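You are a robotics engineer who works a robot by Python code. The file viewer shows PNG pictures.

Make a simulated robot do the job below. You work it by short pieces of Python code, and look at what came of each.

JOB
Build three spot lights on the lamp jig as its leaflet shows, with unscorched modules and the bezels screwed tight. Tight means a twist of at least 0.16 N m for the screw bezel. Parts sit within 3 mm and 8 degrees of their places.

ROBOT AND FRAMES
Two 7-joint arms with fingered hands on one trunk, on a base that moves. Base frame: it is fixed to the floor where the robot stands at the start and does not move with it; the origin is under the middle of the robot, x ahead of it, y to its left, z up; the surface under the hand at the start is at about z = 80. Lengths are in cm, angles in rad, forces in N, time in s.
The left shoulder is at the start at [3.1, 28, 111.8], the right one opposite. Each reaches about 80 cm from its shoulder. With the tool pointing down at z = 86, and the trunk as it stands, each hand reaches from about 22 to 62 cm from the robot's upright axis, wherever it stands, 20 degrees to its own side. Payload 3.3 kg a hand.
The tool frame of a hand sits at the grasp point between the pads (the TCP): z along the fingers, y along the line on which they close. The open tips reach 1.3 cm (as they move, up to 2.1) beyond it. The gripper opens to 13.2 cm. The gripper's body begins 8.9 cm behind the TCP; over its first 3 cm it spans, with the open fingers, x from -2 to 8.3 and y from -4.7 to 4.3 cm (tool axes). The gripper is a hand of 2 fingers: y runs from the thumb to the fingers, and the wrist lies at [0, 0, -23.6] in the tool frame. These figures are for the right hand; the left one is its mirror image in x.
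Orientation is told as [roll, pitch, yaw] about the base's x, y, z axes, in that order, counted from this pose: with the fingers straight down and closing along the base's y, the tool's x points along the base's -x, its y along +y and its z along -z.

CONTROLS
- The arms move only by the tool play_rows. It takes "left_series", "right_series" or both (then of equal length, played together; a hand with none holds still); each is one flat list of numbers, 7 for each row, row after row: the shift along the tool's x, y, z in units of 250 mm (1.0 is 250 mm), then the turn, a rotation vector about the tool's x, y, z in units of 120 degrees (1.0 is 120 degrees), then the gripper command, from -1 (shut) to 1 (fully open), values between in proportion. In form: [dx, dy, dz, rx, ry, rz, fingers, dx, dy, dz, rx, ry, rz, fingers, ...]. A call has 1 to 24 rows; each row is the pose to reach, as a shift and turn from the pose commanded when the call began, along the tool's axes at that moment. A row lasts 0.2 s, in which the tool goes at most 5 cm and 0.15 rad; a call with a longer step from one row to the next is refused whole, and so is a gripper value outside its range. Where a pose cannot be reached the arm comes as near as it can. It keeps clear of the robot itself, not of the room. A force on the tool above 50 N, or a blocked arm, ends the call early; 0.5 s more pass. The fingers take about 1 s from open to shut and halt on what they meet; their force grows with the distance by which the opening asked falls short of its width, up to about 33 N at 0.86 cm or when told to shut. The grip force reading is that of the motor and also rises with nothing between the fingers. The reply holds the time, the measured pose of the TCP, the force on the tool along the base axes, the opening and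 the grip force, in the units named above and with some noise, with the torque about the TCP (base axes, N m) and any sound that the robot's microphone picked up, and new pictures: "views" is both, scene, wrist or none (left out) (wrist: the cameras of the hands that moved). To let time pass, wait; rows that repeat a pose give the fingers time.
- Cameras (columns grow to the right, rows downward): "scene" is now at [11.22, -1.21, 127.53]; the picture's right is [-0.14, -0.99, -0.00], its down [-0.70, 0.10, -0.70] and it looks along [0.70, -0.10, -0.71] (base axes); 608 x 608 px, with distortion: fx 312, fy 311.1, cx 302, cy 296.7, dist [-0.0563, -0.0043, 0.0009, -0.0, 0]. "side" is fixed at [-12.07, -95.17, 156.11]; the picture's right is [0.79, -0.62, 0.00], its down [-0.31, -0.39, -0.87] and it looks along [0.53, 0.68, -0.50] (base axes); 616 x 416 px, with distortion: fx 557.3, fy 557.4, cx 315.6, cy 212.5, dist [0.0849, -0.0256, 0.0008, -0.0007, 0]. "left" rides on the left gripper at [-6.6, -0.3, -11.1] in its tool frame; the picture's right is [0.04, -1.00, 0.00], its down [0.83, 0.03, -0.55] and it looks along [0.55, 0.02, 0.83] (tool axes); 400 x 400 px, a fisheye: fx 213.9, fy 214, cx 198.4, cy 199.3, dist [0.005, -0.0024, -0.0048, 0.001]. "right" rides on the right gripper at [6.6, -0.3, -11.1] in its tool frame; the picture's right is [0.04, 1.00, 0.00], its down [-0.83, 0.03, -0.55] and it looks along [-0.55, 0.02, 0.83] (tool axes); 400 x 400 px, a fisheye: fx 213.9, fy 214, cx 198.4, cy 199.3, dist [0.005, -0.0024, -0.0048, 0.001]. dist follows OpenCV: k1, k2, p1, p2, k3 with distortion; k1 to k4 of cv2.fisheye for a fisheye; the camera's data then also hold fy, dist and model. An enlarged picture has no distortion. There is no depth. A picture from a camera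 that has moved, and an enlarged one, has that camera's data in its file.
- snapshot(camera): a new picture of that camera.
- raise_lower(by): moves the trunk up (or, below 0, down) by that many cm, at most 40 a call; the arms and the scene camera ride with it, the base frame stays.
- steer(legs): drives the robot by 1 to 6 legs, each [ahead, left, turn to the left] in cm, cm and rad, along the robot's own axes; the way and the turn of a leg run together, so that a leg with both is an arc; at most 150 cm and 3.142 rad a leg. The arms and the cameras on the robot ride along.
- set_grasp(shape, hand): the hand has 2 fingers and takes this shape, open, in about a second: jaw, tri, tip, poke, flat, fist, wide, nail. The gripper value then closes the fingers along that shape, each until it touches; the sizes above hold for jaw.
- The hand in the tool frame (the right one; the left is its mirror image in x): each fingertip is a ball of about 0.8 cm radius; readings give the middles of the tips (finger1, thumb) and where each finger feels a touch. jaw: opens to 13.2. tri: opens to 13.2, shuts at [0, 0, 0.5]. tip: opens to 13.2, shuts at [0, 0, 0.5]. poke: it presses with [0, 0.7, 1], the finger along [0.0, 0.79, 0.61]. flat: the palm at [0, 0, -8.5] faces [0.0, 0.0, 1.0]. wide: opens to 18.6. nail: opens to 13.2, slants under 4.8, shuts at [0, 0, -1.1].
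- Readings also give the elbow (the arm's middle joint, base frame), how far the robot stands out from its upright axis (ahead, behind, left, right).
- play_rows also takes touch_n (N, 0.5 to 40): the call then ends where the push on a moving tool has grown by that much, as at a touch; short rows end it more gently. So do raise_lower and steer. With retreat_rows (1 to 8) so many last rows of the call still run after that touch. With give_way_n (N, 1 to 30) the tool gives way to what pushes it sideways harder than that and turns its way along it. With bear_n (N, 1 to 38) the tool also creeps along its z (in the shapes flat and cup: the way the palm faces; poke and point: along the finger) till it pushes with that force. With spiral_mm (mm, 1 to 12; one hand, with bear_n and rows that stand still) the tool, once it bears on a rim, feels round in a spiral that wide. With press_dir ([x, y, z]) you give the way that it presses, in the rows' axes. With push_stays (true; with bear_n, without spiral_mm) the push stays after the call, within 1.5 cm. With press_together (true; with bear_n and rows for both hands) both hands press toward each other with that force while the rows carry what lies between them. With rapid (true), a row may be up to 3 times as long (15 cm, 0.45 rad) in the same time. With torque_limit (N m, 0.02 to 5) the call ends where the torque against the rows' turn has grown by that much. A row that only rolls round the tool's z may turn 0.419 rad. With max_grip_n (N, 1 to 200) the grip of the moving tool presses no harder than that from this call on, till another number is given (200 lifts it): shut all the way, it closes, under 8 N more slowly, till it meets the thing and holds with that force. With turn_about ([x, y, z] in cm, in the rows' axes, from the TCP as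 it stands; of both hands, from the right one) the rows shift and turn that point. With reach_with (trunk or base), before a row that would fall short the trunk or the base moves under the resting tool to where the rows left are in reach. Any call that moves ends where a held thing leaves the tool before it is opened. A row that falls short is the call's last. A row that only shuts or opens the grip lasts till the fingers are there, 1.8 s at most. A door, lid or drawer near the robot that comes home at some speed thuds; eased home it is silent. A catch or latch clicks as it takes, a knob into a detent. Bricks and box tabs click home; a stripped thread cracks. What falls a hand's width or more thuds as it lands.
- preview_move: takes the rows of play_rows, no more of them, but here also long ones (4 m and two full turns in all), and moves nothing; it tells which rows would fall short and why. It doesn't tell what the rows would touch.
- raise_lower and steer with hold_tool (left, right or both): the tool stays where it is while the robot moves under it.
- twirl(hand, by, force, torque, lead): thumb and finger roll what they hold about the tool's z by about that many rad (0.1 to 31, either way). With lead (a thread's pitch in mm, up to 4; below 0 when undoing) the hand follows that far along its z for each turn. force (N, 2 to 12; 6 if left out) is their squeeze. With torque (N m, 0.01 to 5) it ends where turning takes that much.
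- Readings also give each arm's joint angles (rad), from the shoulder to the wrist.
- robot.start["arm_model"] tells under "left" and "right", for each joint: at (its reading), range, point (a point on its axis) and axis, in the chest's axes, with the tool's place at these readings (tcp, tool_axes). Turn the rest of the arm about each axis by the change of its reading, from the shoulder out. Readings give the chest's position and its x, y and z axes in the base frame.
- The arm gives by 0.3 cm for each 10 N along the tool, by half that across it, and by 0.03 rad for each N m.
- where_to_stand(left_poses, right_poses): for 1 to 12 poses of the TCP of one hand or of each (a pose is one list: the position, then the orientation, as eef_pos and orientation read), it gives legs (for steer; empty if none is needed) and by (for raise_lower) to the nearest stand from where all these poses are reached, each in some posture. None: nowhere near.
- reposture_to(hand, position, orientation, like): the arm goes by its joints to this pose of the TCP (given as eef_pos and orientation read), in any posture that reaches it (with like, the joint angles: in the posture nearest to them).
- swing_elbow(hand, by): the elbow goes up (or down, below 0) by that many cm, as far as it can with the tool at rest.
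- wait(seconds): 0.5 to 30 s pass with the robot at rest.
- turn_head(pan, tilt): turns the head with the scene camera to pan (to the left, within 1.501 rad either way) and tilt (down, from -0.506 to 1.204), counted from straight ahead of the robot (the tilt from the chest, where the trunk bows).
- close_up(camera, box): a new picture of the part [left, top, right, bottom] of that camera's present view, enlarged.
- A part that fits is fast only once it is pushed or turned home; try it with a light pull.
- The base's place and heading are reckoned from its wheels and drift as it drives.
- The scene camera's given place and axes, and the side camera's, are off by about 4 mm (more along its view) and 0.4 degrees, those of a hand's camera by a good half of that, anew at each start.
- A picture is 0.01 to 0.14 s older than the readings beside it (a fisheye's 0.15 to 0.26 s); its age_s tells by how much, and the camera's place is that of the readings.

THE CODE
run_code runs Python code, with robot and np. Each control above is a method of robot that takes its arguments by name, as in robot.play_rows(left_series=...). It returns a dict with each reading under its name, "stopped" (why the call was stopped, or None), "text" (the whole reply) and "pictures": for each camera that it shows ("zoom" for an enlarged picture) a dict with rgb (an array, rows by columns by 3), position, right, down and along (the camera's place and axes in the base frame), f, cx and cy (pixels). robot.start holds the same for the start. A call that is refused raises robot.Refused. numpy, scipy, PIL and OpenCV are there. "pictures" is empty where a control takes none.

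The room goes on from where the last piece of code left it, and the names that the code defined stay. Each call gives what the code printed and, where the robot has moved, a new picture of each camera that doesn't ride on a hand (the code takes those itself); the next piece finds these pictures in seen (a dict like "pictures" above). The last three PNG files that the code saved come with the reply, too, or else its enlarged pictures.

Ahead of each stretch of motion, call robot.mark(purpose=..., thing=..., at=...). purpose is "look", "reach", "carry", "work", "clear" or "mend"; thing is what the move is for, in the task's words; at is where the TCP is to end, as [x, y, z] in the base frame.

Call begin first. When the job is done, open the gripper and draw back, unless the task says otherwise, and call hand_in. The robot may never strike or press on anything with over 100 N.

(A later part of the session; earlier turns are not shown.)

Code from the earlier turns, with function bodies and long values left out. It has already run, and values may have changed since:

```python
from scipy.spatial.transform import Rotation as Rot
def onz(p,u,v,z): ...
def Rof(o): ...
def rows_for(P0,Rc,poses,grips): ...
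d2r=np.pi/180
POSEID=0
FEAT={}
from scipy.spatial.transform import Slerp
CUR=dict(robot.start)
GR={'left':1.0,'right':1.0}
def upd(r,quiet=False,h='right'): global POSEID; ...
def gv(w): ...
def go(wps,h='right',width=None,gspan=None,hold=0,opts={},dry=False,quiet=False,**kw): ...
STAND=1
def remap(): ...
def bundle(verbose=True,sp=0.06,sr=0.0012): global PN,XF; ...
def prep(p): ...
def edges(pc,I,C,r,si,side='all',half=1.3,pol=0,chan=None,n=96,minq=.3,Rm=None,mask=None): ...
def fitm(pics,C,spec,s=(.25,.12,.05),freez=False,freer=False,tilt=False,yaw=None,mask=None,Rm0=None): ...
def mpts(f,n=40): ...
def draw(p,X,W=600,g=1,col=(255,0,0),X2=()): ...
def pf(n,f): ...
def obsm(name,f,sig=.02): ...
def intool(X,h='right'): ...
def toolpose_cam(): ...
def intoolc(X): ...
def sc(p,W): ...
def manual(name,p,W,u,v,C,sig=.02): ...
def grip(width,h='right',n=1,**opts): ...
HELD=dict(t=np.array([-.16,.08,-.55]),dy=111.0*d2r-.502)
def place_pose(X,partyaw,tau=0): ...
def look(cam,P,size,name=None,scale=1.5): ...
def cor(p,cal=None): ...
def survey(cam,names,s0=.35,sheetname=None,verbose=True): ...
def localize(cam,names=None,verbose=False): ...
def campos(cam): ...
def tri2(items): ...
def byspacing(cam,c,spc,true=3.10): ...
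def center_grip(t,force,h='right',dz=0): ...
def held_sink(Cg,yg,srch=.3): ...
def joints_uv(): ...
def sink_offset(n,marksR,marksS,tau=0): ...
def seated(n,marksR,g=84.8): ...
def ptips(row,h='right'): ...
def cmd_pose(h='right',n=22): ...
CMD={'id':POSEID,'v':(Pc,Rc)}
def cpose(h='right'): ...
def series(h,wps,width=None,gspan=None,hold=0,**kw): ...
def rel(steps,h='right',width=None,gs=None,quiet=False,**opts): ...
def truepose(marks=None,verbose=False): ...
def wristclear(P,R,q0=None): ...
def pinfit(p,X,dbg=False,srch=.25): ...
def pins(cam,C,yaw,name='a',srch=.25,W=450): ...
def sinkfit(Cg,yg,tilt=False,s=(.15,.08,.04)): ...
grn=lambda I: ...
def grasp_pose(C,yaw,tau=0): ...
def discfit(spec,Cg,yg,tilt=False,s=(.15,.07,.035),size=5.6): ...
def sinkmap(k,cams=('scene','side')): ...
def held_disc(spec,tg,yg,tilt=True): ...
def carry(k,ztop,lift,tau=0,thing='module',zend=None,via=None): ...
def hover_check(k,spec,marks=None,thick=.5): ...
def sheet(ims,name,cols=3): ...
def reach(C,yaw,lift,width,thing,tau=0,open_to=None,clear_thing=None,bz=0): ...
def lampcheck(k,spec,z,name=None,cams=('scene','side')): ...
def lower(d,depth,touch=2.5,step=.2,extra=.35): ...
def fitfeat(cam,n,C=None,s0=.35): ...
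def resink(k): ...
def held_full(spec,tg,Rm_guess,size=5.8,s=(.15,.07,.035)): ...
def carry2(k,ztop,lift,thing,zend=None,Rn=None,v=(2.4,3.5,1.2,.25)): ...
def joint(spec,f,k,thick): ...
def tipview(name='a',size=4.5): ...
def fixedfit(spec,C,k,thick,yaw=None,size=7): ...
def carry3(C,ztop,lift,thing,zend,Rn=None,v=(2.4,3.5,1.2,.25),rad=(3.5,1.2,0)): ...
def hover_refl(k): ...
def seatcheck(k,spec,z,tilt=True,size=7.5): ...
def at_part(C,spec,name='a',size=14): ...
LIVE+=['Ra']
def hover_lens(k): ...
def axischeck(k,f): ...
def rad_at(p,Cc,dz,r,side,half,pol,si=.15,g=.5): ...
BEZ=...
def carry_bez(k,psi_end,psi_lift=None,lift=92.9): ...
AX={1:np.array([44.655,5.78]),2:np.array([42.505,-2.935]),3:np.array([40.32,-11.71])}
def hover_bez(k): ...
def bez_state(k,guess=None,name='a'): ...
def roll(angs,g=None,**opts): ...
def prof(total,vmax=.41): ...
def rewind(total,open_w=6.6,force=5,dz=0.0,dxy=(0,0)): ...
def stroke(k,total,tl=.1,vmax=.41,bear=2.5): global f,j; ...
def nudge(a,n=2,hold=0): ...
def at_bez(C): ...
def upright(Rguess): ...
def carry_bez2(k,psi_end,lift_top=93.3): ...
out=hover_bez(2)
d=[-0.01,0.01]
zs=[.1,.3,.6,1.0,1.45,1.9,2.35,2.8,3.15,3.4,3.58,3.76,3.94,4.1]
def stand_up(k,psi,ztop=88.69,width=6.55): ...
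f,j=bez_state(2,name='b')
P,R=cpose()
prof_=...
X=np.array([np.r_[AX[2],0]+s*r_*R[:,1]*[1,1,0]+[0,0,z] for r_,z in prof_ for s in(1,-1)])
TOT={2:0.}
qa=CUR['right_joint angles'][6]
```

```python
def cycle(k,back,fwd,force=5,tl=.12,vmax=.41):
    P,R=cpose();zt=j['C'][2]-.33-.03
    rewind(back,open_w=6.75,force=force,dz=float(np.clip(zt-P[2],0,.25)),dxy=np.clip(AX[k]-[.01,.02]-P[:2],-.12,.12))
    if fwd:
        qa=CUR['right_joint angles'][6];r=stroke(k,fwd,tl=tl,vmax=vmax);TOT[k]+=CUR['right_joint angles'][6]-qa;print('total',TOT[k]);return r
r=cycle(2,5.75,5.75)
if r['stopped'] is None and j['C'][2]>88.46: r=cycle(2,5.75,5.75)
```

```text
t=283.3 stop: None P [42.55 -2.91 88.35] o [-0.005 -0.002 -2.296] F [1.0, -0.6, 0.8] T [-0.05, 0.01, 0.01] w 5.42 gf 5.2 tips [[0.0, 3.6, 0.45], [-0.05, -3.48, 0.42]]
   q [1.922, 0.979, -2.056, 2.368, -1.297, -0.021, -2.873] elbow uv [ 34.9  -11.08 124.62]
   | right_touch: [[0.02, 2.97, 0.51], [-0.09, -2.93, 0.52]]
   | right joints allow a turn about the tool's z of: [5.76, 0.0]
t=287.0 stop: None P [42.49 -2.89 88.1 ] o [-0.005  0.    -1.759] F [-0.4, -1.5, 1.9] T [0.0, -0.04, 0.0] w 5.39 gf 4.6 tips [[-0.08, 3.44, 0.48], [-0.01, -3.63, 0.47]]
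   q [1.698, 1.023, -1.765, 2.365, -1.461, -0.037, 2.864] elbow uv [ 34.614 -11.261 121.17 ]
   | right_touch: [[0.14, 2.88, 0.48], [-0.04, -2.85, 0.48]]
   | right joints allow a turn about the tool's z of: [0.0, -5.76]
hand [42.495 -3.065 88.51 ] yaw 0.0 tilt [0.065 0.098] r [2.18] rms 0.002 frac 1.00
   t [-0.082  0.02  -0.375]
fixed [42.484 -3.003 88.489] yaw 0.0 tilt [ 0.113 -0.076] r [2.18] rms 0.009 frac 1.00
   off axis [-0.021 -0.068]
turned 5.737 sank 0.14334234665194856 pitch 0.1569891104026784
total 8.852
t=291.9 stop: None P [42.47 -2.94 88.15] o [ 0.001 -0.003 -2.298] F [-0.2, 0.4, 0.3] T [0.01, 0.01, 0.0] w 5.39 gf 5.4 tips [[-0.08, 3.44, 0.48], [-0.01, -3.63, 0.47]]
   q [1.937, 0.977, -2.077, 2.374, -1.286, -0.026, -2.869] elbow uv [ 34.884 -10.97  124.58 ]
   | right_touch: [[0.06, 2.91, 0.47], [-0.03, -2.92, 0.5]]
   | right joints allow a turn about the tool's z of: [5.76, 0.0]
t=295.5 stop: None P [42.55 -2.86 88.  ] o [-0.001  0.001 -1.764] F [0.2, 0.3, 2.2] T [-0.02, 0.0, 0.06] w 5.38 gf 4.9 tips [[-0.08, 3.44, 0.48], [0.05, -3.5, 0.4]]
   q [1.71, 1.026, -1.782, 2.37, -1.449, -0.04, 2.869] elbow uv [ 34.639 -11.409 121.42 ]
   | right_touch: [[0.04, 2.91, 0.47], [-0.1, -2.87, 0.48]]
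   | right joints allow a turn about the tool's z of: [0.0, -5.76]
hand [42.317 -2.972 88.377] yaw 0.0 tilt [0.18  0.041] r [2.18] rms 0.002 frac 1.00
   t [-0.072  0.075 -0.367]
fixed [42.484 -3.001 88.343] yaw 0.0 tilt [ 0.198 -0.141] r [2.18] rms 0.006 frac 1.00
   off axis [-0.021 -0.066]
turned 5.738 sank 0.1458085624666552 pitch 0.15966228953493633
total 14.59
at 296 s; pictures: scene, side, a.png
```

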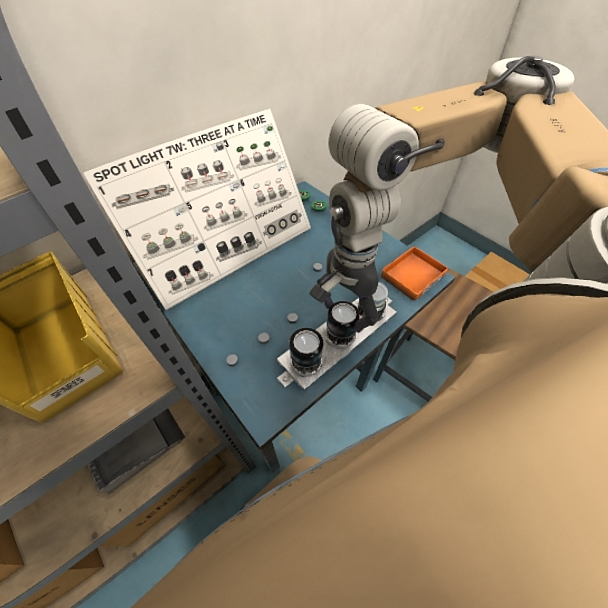

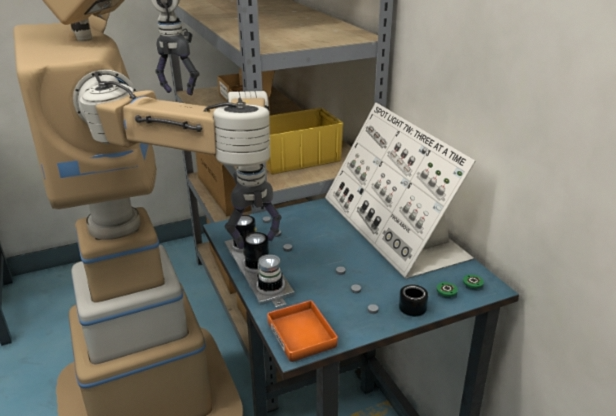

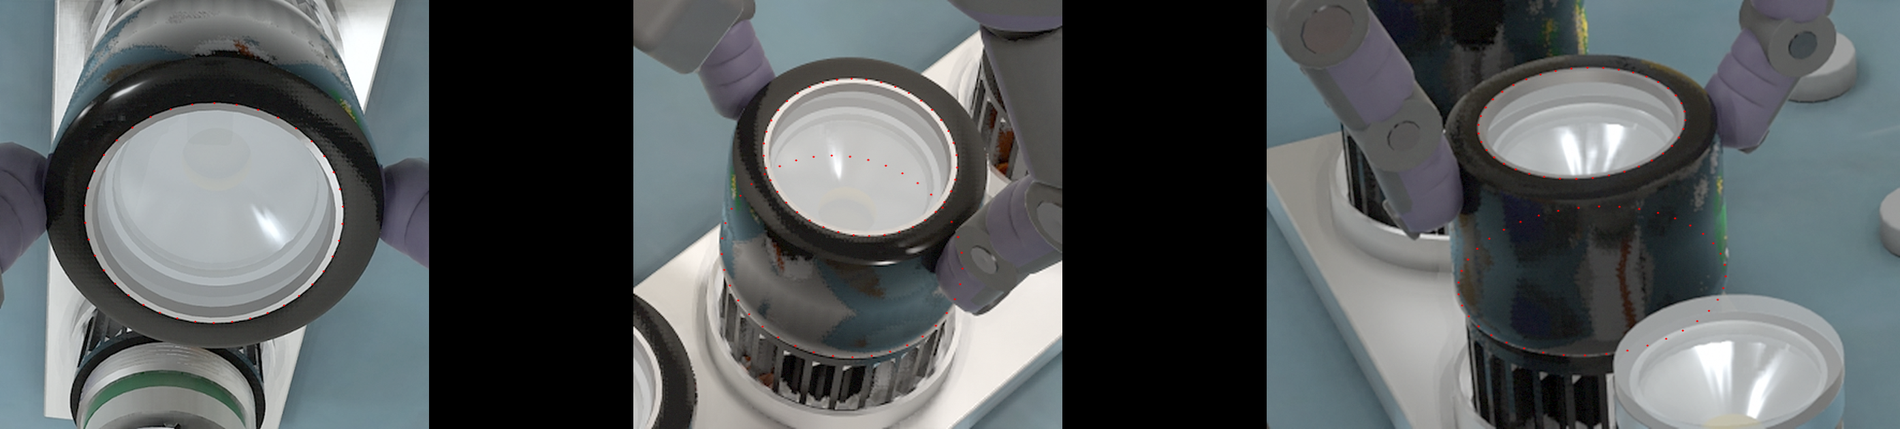

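```python
def last_stroke(k,fast,slow=.06):
    global f,j
    n=int(np.ceil((fast-.9)/.41));steps=[.2]+[(fast-.9)/n]*n+[.3,.2,.12,.08];steps+=[slow]*(24-len(steps))
    qa=CUR['right_joint angles'][6]
    r=roll(list(np.cumsum(steps)),bear_n=2,torque_limit=.11,turn_about=[0,.075,0]);TOT[k]+=CUR['right_joint angles'][6]-qa;print('total',TOT[k])
    f,j=bez_state(k);return r
cycle(2,5.0,0,force=8)
r=last_stroke(2,3.3)
```

```text
t=300.1 stop: None P [42.59 -2.94 87.96] o [-0.002 -0.002 -3.045] F [0.5, -0.4, 0.5] T [0.01, 0.01, -0.01] w 5.42 gf 8.0 tips [[-0.01, 3.64, 0.47], [0.05, -3.5, 0.4]]
   q [1.957, 0.972, -2.098, 2.372, -1.272, -0.021, -2.121] elbow uv [ 35.15  -10.835 124.71 ]
   | right_touch: [[-0.11, 3.01, 0.53], [-0.13, -2.93, 0.41]]
   | right joints allow a turn about the tool's z of: [5.061, -0.873]
t=305.4 stop: None P [42.47 -3.   87.83] o [ 0.001 -0.004 -0.837] F [-2.2, 0.3, 2.0] T [0.0, 0.03, 0.09] w 5.42 gf 8.1 tips [[-0.03, 3.51, 0.48], [0.05, -3.5, 0.4]]
   q [1.794, 1.018, -1.883, 2.377, -1.396, -0.04, 1.953] elbow uv [ 34.697 -11.262 122.45 ]
   | right_touch: [[0.01, 2.93, 0.41], [-0.12, -2.86, 0.42]]
   | right joints allow a turn about the tool's z of: [1.047, -4.887]
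total 18.664
hand [42.479 -3.004 88.335] yaw 0.0 tilt [0.547 0.225] r [2.18] rms 0.002 frac 1.00
   t [-0.081  0.082 -0.446]
fixed [42.533 -3.038 88.272] yaw 0.0 tilt [0.689 0.131] r [2.18] rms 0.007 frac 0.79
   off axis [ 0.028 -0.103]
at 305 s; pictures: scene, side, a.png
```

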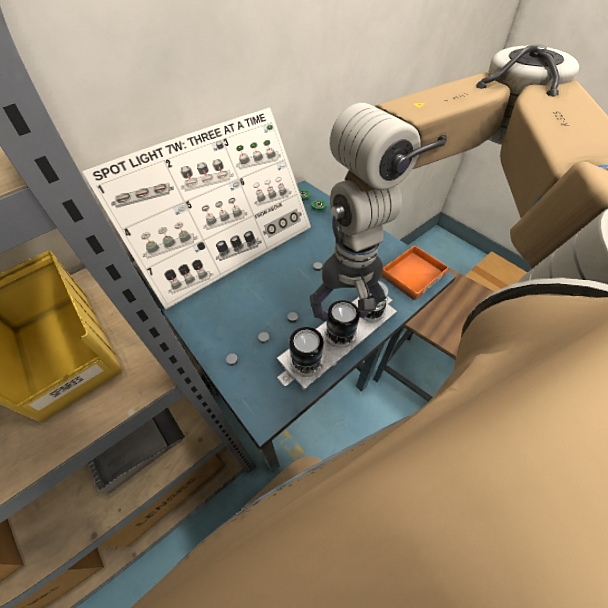

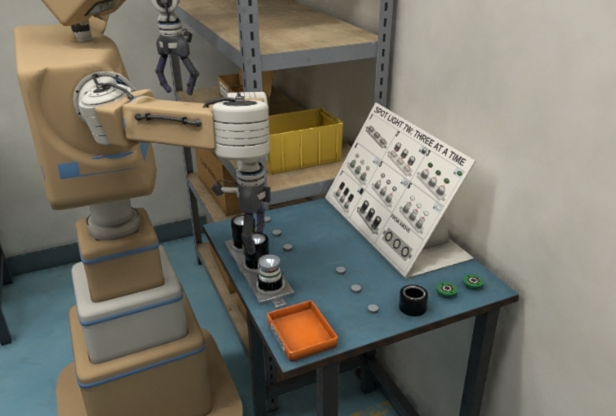

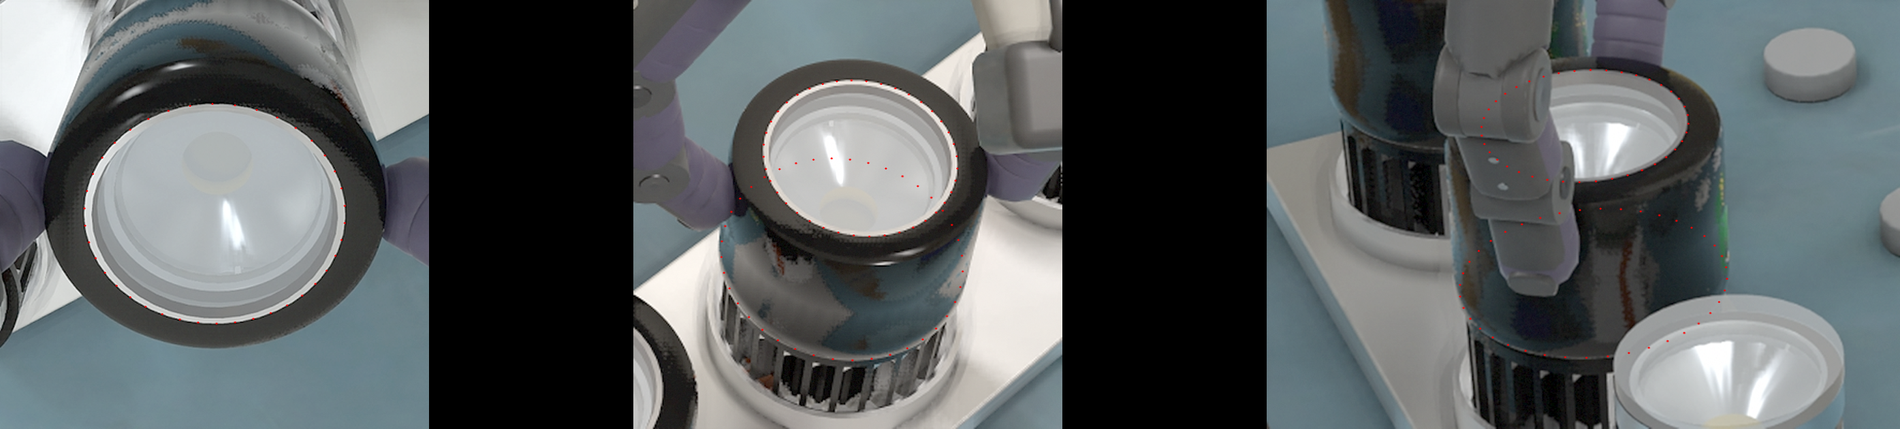

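```python
qa=CUR['right_joint angles'][6]
r=roll(list(.03*np.arange(1,21)),torque_limit=.15);TOT[2]+=CUR['right_joint angles'][6]-qa;print(TOT)
```

```text
t=310.6 stop: stopped in row 15 (right hand): the torque grew by the amount asked; the commanded pose is now the measured one P [42.45 -3.01 87.78] o [-0.004  0.004 -1.258] F [-1.1, 0.1, 0.2] T [0.03, 0.01, 0.19] w 5.36 gf 7.6 tips [[-0.03, 3.51, 0.48], [0.05, -3.5, 0.4]]
   q [1.927, 0.979, -2.086, 2.36, -1.276, -0.033, 2.354] elbow uv [ 35.107 -10.999 124.28 ]
   | right_touch: [[0.06, 2.82, 0.51], [0.05, -2.91, 0.38]]
   | right joints allow a turn about the tool's z of: [0.524, -5.236]
   | stopped in row 15 (right hand): the torque grew by the amount asked; the commanded pose is now the measured one
{2: 19.065}
at 311 s; pictures: scene, side
```

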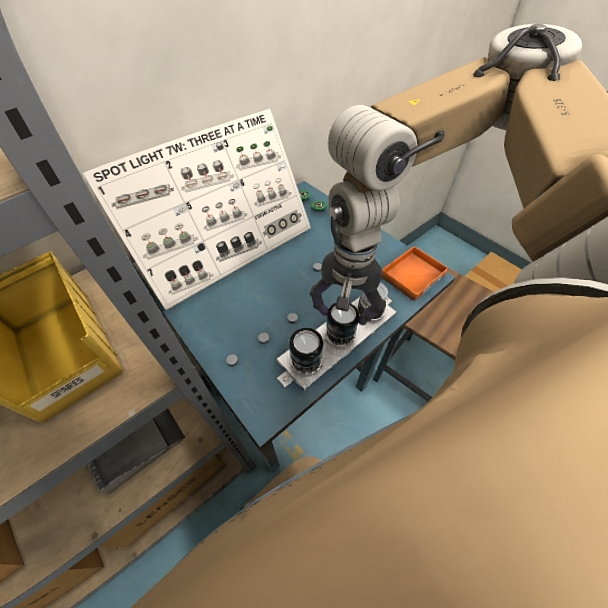

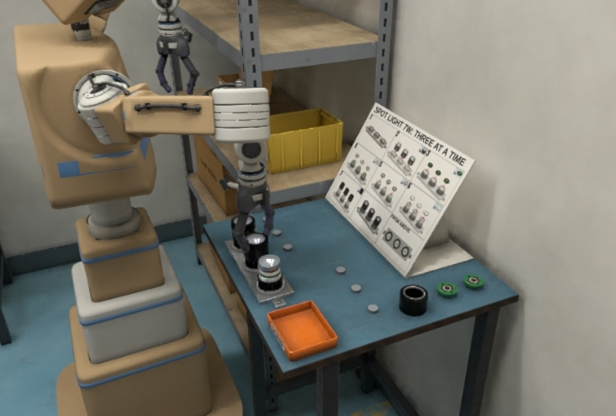

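```python
for i in range(4):
    r=nudge(.04)
    if CUR['right_torque'][2]>=.24: break
f,j=bez_state(2)
```

```text
t 311.3 q7 2.386 yaw -1.291 T [0.01, 0.0, 0.26] F [-2.0, -0.1, 1.6] touch [[0.01, 2.91, 0.56], [-0.04, -2.84, 0.42]] []
hand [42.371 -3.049 88.188] yaw 0.0 tilt [0.024 0.283] r [2.18] rms 0.002 frac 1.00
   t [ 0.076  0.046 -0.466]
fixed [42.507 -2.947 88.244] yaw 0.0 tilt [0.227 0.087] r [2.18] rms 0.009 frac 0.81
   off axis [ 0.002 -0.012]
at 311 s; pictures: scene, side, a.png
```

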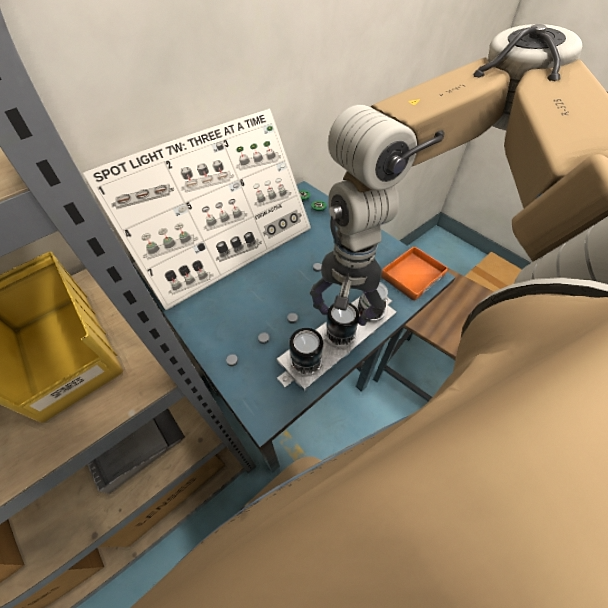

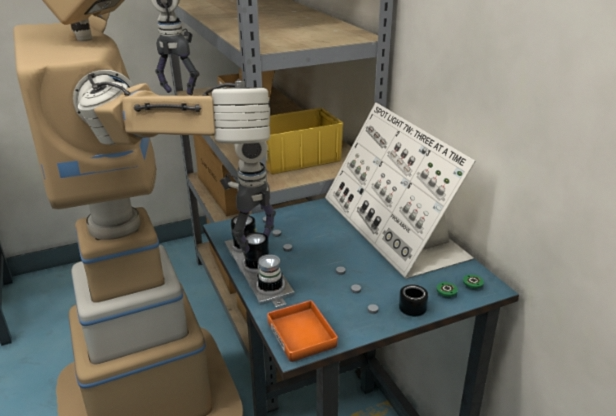

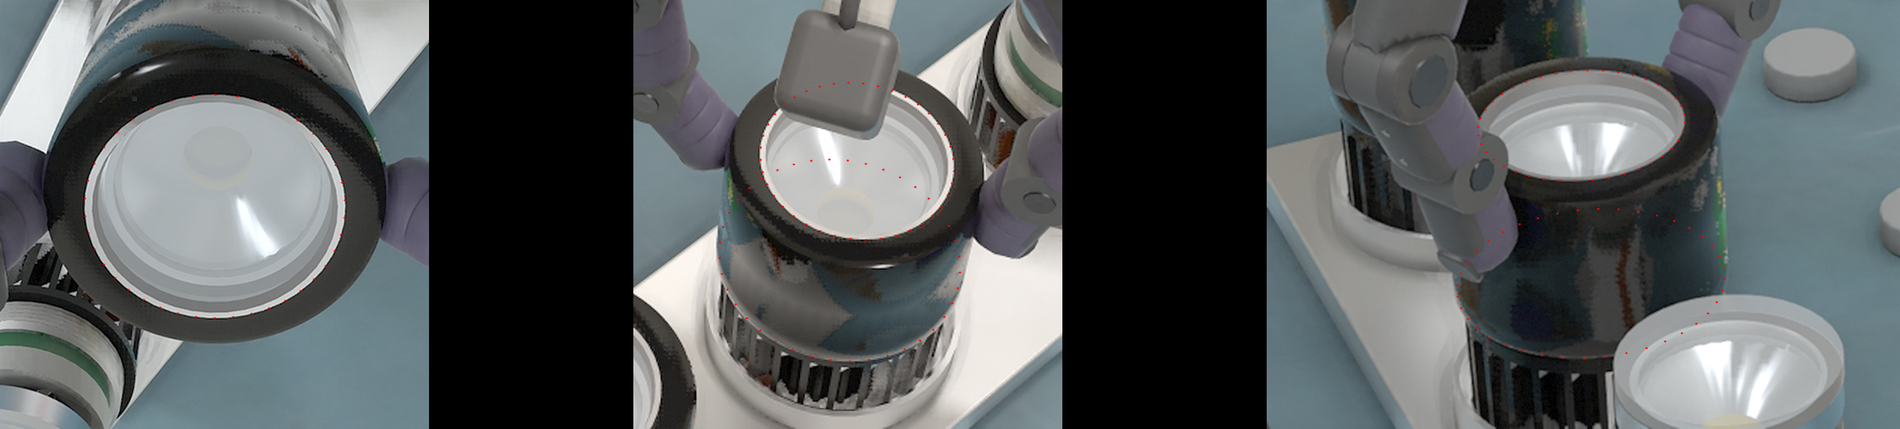

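```python
FEAT['Bb']=j['C'].copy();LIVE.append('Bb')
b=robot.snapshot(camera='side')['pictures']['side'];b['cam']='side';b['pose']=POSEID;b['stand']=STAND;bc=cor(b)
SCO=[onz(bc,u,v,81.3) for u,v in((447,288),(473,281))];print(SCO)
P,R=cpose();C=FEAT['B3'].copy()
Pg,Rg=grasp_pose(C-[0,0,.85],-46*d2r,-18*d2r)
for s in SCO: print('scorched in tool',Rg.T@(s-Pg))
assert all(abs((Rg.T@(s-Pg))[0])>4.2 for s in SCO)
robot.mark(purpose='clear',thing='bezel',at=[float(P[0]),float(P[1]),91.0])
grip(6.7)
robot.mark(purpose='reach',thing='bezel',at=[float(x) for x in Pg])
go([(np.r_[P[:2],91.2],R),(np.r_[Pg[:2]+[-.3,.3],90.0],Rg),(Pg+[0,0,1.3],Rg),(Pg,Rg)],v=[1.6,3.8,2,.45],w=.145,rad=[1.2,3.5,0],width=6.9,gspan=(1,1.5))
t,ims=at_bez(C)
ps=[look(c,np.r_[AX[2],86.5],9) for c in('scene','side')];q=fitm(ps,FEAT['Bb'],BEZ[:1],s=(.15,.05),freez=True,tilt=True);pf('bezel2',q);FEAT['Bb']=q['C'].copy()
sheet(ims+[draw(p,mpts(q),630,.7) for p in ps],'a',3)
```

```text
[array([ 70.02, -36.22,  81.3 ]), array([ 76.49 , -38.063,  81.3  ])]
scorched in tool [-6.406  6.327  4.634]
scorched in tool [-11.941   9.701   6.432]
t=312.2 stop: None P [42.49 -3.01 87.73] o [-0.005  0.005 -1.299] F [-0.8, -0.6, -0.8] T [-0.01, -0.04, -0.04] w 6.64 gf 0.1 tips [[0.02, 4.05, 0.48], [0.04, -4.22, 0.53]]
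   q [1.923, 0.981, -2.084, 2.356, -1.274, -0.033, 2.393] elbow uv [ 35.332 -11.038 124.52 ]
   | left_mean force: [-0.1, -0.03, -0.19]
   | right_mean force: [-0.56, -0.38, 0.58]
   | right joints allow a turn about the tool's z of: [0.524, -5.411]
t=316.9 stop: None P [ 60.19 -35.25  83.84] o [ 0.002 -0.314 -0.802] F [-0.2, 0.8, 0.4] T [0.01, 0.02, 0.01] w 6.83 gf 0.0 tips [[0.09, 4.22, 0.51], [-0.02, -4.34, 0.47]]
   q [1.553, 0.735, -2.157, 0.559, -0.894, 0.325, 0.621] elbow uv [ 40.165  -5.826 117.47 ]
   | right joints allow a turn about the tool's z of: [2.618, -3.84]
right marks ['B3'] shift [ 0.025  0.125 -0.086] sd [0.018 0.018 0.15 ] res 0.001
   cmd [ 60.238 -35.21   83.798] [-0.001 -0.314 -0.803] minus planned [-0.004 -0.008  0.07 ] [-0.001  0.001 -0.001] | read-cmd [-0.048 -0.04   0.042] fit 0.060
   true [ 60.013 -35.086  83.911] true-cmd [-0.225  0.124  0.113] rot [ 0.001 -0.002  0.002]
ring [ 60.18  -35.124  84.353] yaw 0.0 tilt [0. 0.] r [2.18] rms 0.003 frac 1.00
grip point off tips: seen [-0.01   0.093 -0.067] by cmd [0.024 0.009 0.066]
bezel2 [42.486 -2.948 88.247] yaw 0.0 tilt [ 0.19  -0.243] r [2.18] rms 0.008 frac 0.99
at 317 s; pictures: scene, side, a.png
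```

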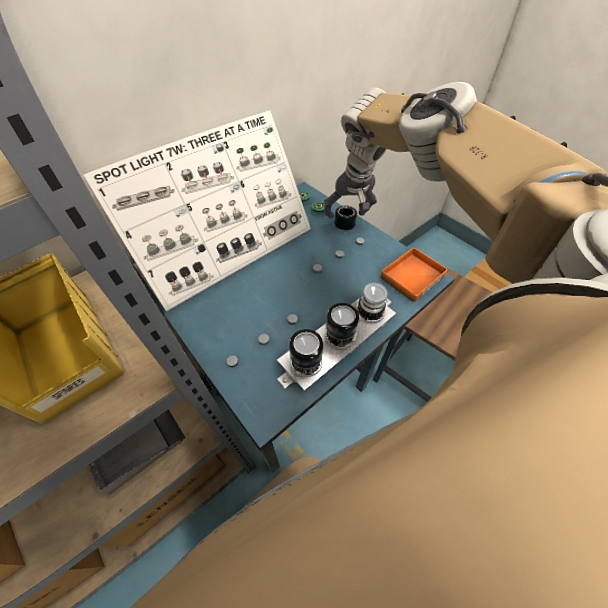

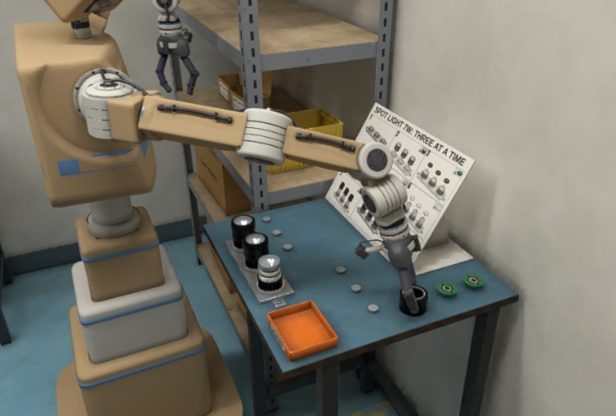

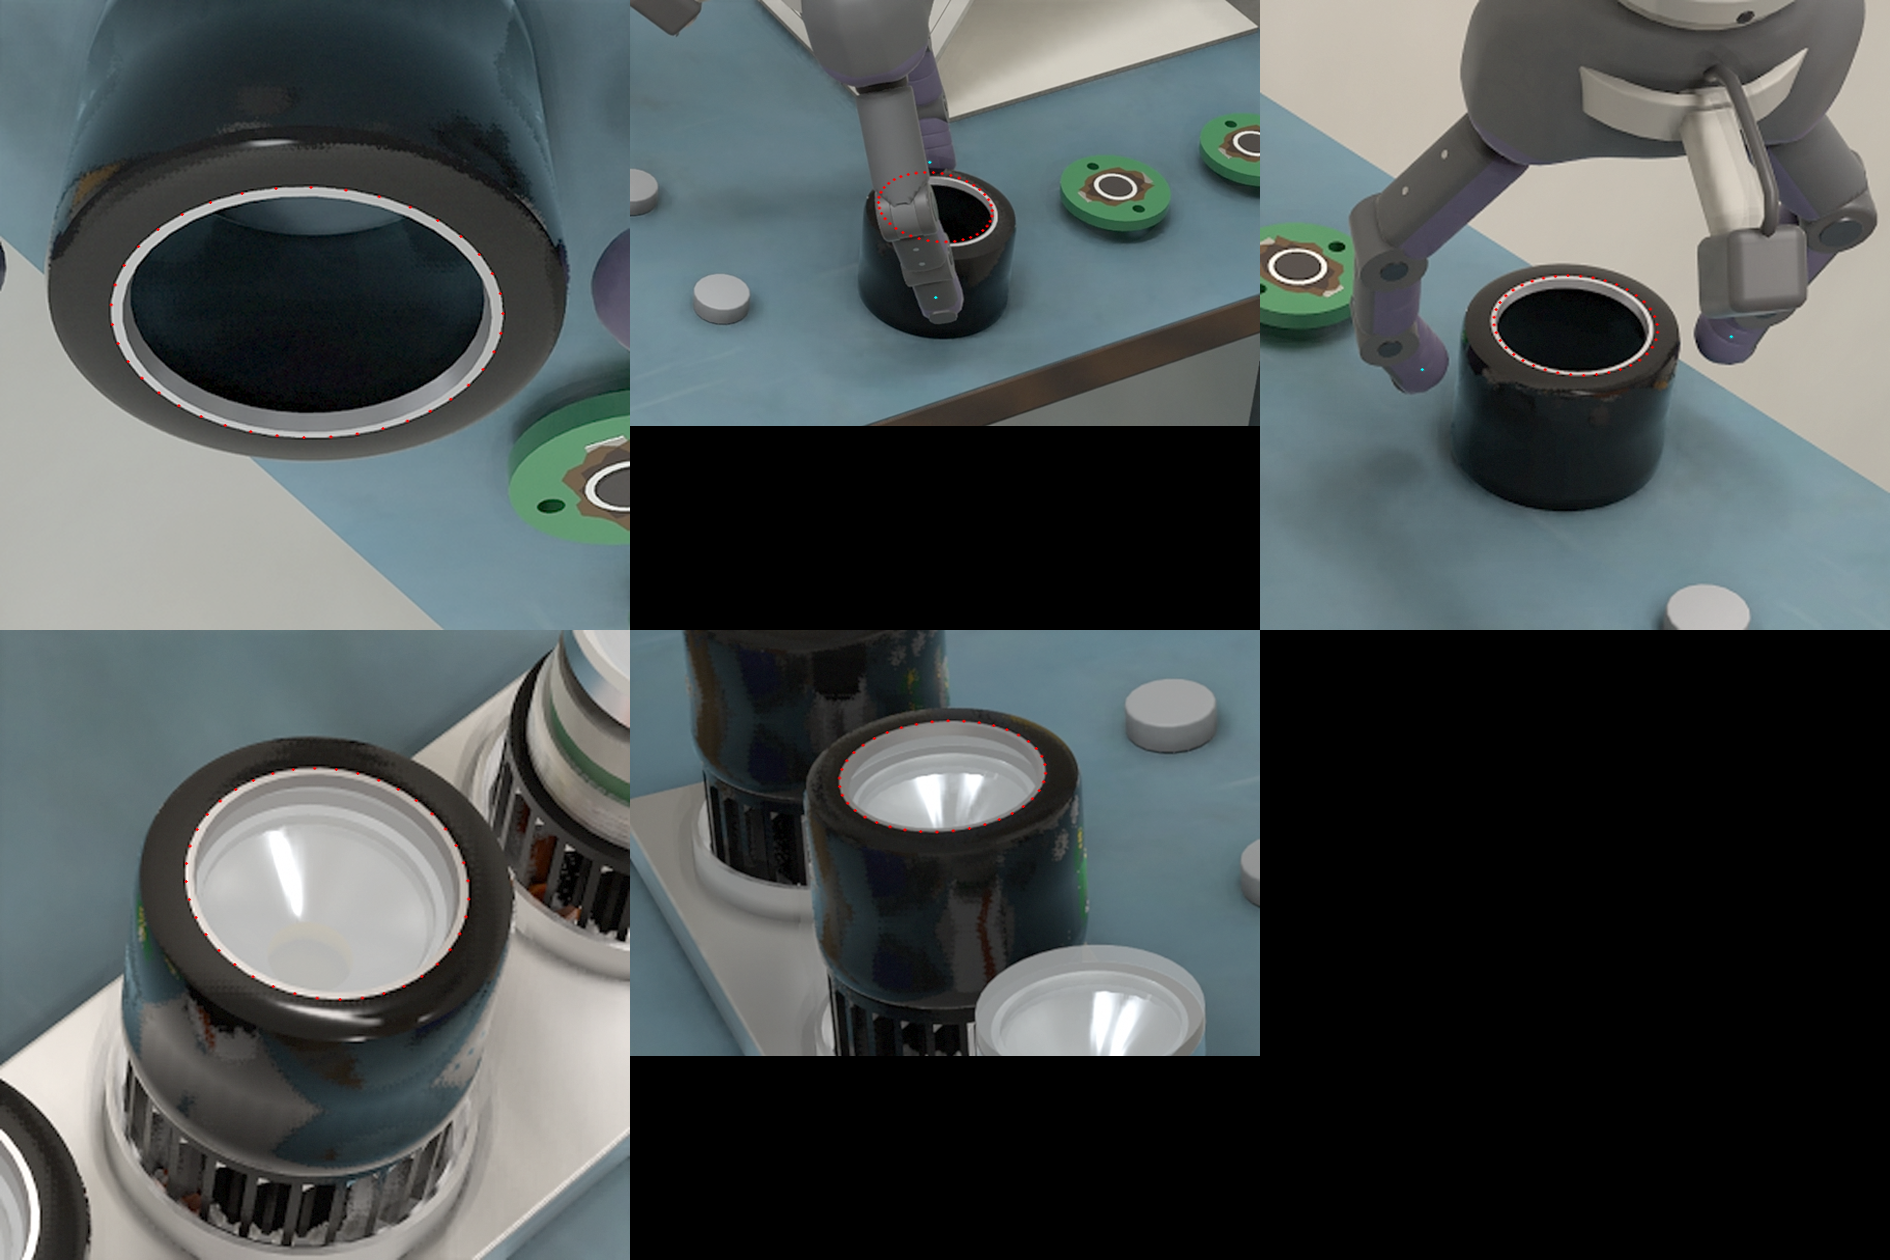

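```python
grip(0,max_grip_n=8);LIVE.remove('B3')
f=held_full(BEZ[:1],t,np.eye(3),size=7,s=(.25,.1,.04))
assert CUR['right_grasp_force']>5 and np.degrees(np.linalg.norm(f['tilt']))<2
r=carry_bez2(3,1.2)
out=hover_bez(3)
```

```text
t=318.2 stop: None P [ 60.2  -35.23  83.81] o [ 0.002 -0.314 -0.802] F [0.7, -0.4, 0.1] T [-0.02, 0.0, 0.01] w 5.36 gf 7.9 tips [[0.03, 3.48, 0.45], [0.07, -3.53, 0.38]]
   q [1.553, 0.735, -2.155, 0.56, -0.894, 0.323, 0.623] elbow uv [ 40.455  -5.962 117.75 ]
   | left_mean force: [0.22, 0.14, -0.03]
   | right_mean force: [-0.12, 0.06, -0.08]
   | right_touch: [[0.0, 2.88, 0.52], [0.0, -2.88, 0.4]]
   | right joints allow a turn about the tool's z of: [2.618, -3.84]
held [ 60.159 -35.287  84.327] yaw 0.0 tilt [-0.037  0.06 ] r [2.18] rms 0.003 frac 1.00
held t [-0.293  0.048 -0.286] normal [-0.31   0.002 -0.951]
   cmd [ 60.22  -35.211  83.799] [-0.    -0.314 -0.802] minus planned [-0.022 -0.008  0.071] [-0. -0.  0.] | read-cmd [-0.02  -0.019  0.011] fit 0.056
t=323.3 stop: None P [ 40.23 -11.92  91.89] o [-0.002 -0.313  1.201] F [-0.9, -0.4, -0.6] T [-0.01, 0.0, 0.0] w 5.33 gf 7.9 tips [[0.03, 3.48, 0.45], [0.07, -3.53, 0.38]]
   q [2.115, 1.55, -2.026, 2.072, -1.421, 0.283, -0.876] elbow uv [ 20.733 -17.284 120.55 ]
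   | right_touch: [[0.02, 2.9, 0.6], [0.11, -2.91, 0.41]]
   | right joints allow a turn about the tool's z of: [3.84, -2.094]
hand [ 40.416 -11.753  92.206] yaw 0.0 tilt [-0.024 -0.099] r [2.18] rms 0.003 frac 1.00
   t [-0.299  0.039 -0.302]
sink [ 40.335 -11.821  84.956] yaw 0.0 tilt [0. 0.] r [2.42  2.735] rms 0.007 frac 0.62
   hand: sink-bottom [-0.088 -0.066] sink-top [-0.081 -0.068] gap 0.29
scene marks ['Ba', 'Bb'] shift [-0.015  0.016  0.026] sd [0.039 0.04  0.104] res 0.003
fixed [ 40.389 -11.672  92.202] yaw 0.0 tilt [-0.024 -0.099] r [2.18] rms 0.010 frac 0.98
   fixed: axis-bottom [-0.075 -0.037] axis-top [-0.069 -0.038] gap 0.28
at 323 s; pictures: scene, side, a.png
```

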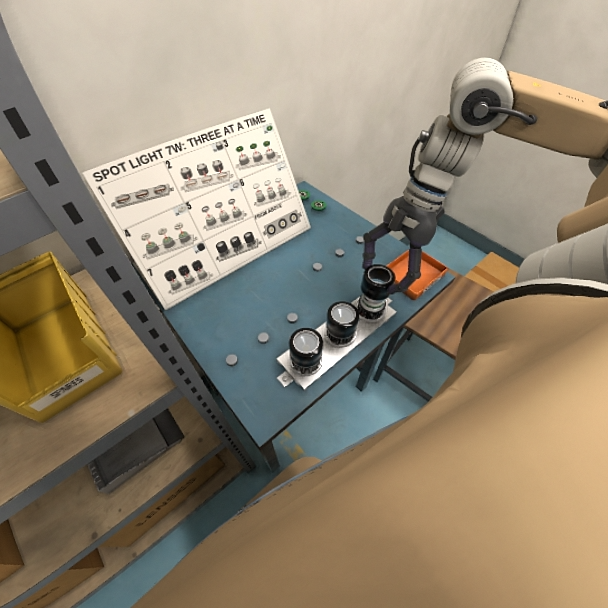

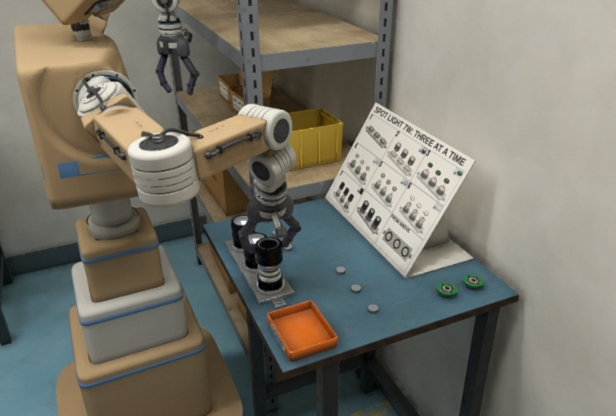

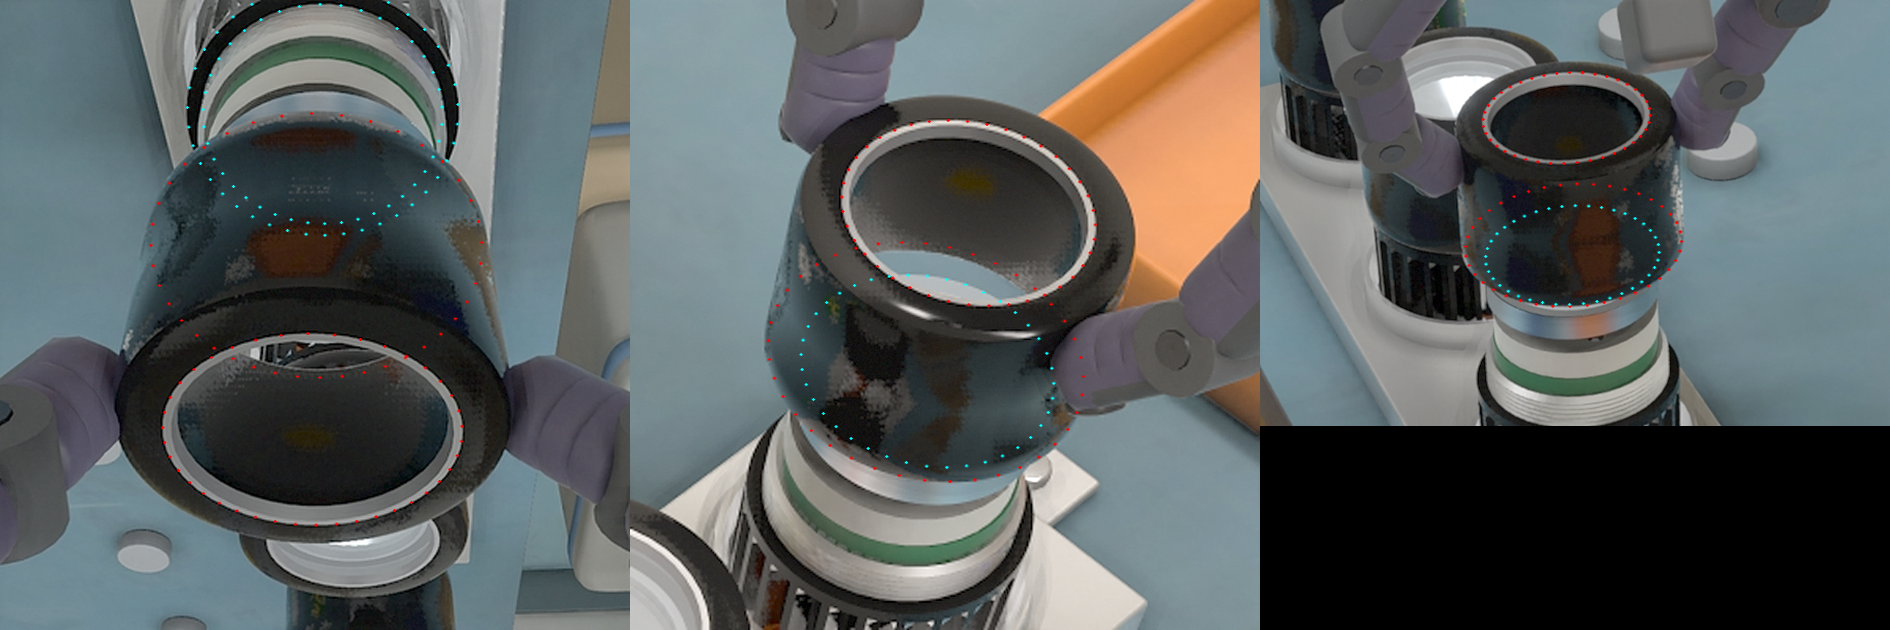

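```python
P,R=toolpose_cam();HELD['t']=R.T@(out[0]['C']-P)
d=[-0.06,-0.035]
zs=[.06,.25,.55,.95,1.4,1.85,2.3,2.7,3.05,3.3,3.48,3.66,3.84,4.0]
r=rel([[*d,-z] for z in zs],touch_n=3)
f,j=bez_state(3)
```

```text
cmd [ 40.353 -11.874  91.82 ] [ 0.002 -0.313  1.197] minus planned [ 0.057  0.051 -0.067] [-0.002  0.    -0.002] | read-cmd [-0.123 -0.046  0.07 ] fit 0.061
t=326.6 stop: stopped in row 14 (right hand): the force on the tool changed by as much as was asked; the commanded pose now lies on the row's line, as far along as the tool got P [ 40.23 -11.87  88.35] o [ 0.002 -0.315  1.198] F [-0.9, -0.4, 0.0] T [0.0, 0.02, 0.0] w 5.33 gf 7.9 tips [[0.03, 3.48, 0.45], [0.07, -3.53, 0.38]]
   q [2.009, 1.541, -2.086, 2.039, -1.286, 0.216, -0.916] elbow uv [ 20.995 -17.262 119.92 ]
   | right_touch: [[0.04, 2.89, 0.48], [-0.05, -2.89, 0.39]]
   | right joints allow a turn about the tool's z of: [3.84, -2.094]
   | stopped in row 14 (right hand): the force on the tool changed by as much as was asked; the commanded pose now lies on the row's line, as far along as the tool got
hand [ 40.398 -11.772  88.606] yaw 0.0 tilt [ 0.035 -0.038] r [2.18] rms 0.002 frac 1.00
   t [-0.314  0.056 -0.33 ]
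fixed [ 40.344 -11.713  88.686] yaw 0.0 tilt [ 0.099 -0.19 ] r [2.18] rms 0.007 frac 1.00
   off axis [ 0.024 -0.003]
at 327 s; pictures: scene, side, a.png
```

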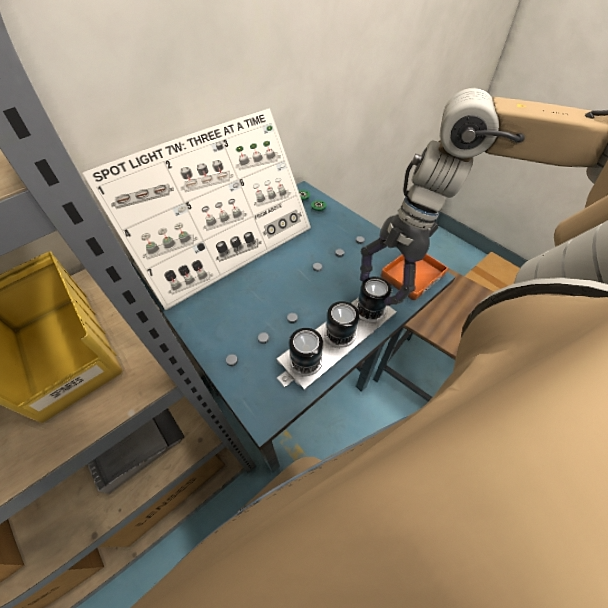

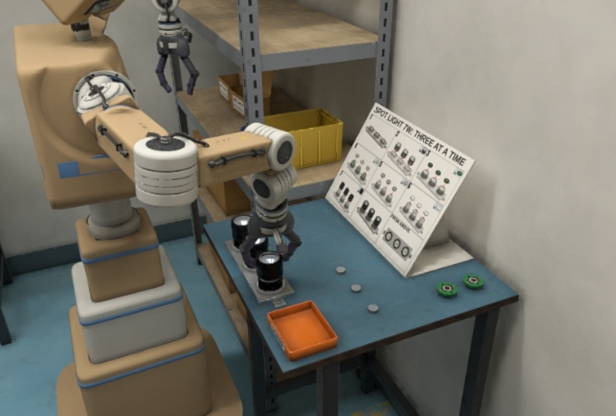

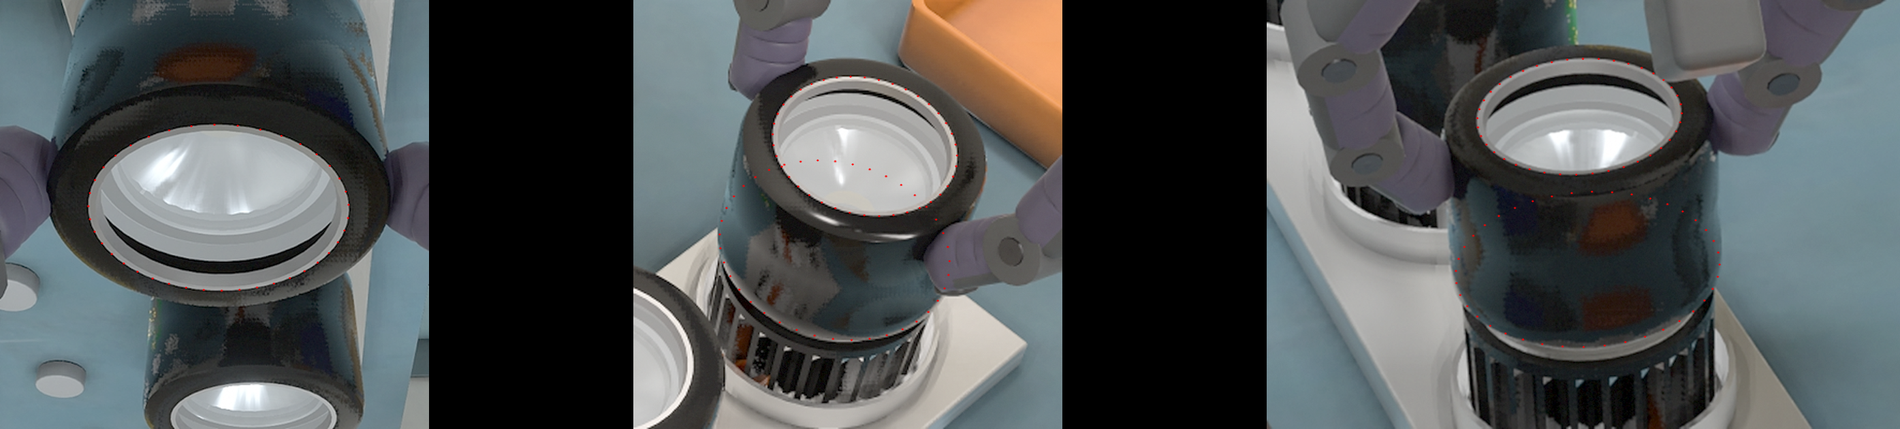

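```python
stand_up(3,1.25,width=6.7)
HELD['t']=np.array([0,.06,-.33])
f,j=bez_state(3,name='b')
assert np.degrees(np.linalg.norm(j['tilt']))<1.5 and np.linalg.norm(j['C'][:2]-AX[3])<.15
grip(0,max_grip_n=6)
robot.mark(purpose='work',thing='bezel',at=[40.32,-11.71,87.9])
TOT[3]=0.;qa=CUR['right_joint angles'][6]
r=stroke(3,2.88-qa,tl=.12,vmax=.35,bear=3);TOT[3]+=CUR['right_joint angles'][6]-qa;print(TOT)
```

```text
cmd [ 40.277 -11.917  88.212] [ 0.002 -0.313  1.199] minus planned [-0.016 -0.008  0.392] [0.    0.    0.002] | read-cmd [-0.047  0.047  0.138] fit 0.055
t=328.8 stop: None P [ 40.35 -11.77  88.35] o [ 0.001 -0.001  1.253] F [0.5, 0.6, -0.2] T [0.02, 0.01, -0.01] w 6.62 gf 0.0 tips [[0.04, 4.09, 0.46], [0.02, -4.21, 0.49]]
   q [1.984, 1.302, -2.072, 2.224, -1.41, 0.002, -0.583] elbow uv [ 27.489 -15.57  122.58 ]
   | right joints allow a turn about the tool's z of: [3.491, -2.269]
hand [ 40.255 -11.713  88.814] yaw 0.0 tilt [-0.878  0.175] r [2.18] rms 0.002 frac 1.00
   t [-0.031  0.109 -0.339]
fixed [ 40.345 -11.711  88.686] yaw 0.0 tilt [ 0.122 -0.203] r [2.18] rms 0.005 frac 1.00
   off axis [ 0.025 -0.001]
t=329.9 stop: None P [ 40.35 -11.76  88.33] o [ 0.001 -0.003  1.253] F [-0.4, -0.1, 0.6] T [-0.02, -0.01, -0.02] w 5.39 gf 5.6 tips [[-0.02, 3.41, 0.47], [0.01, -3.49, 0.47]]
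   q [1.984, 1.302, -2.072, 2.222, -1.408, 0.003, -0.585] elbow uv [ 27.489 -15.57  122.58 ]
   | left_mean force: [-0.01, -0.04, 0.01]
   | right_mean force: [0.01, -0.04, 0.12]
   | right_touch: [[0.01, 2.91, 0.48], [0.03, -2.95, 0.4]]
   | right joints allow a turn about the tool's z of: [3.491, -2.269]
t=332.8 stop: None P [ 40.21 -11.59  88.31] o [-0.006 -0.001 -2.214] F [0.8, -0.6, 1.8] T [-0.04, -0.02, 0.04] w 5.38 gf 5.7 tips [[-0.02, 3.41, 0.47], [-0.06, -3.41, 0.4]]
   q [1.775, 1.318, -1.822, 2.218, -1.484, -0.01, 2.88] elbow uv [ 27.429 -15.533 120.55 ]
   | right_touch: [[0.02, 2.94, 0.44], [0.0, -2.78, 0.39]]
   | right joints allow a turn about the tool's z of: [0.0, -5.76]
hand [ 40.112 -11.595  88.654] yaw 0.0 tilt [0.067 0.   ] r [2.18] rms 0.003 frac 1.00
   t [-0.046  0.095 -0.393]
fixed [ 40.344 -11.715  88.611] yaw 0.0 tilt [ 0.05  -0.296] r [2.18] rms 0.009 frac 1.00
   off axis [ 0.024 -0.005]
turned 3.465 sank 0.07510707527445959 pitch 0.13619384468390064
{2: 19.065, 3: 3.465}
at 333 s; pictures: scene, side, b.png, a.png
```

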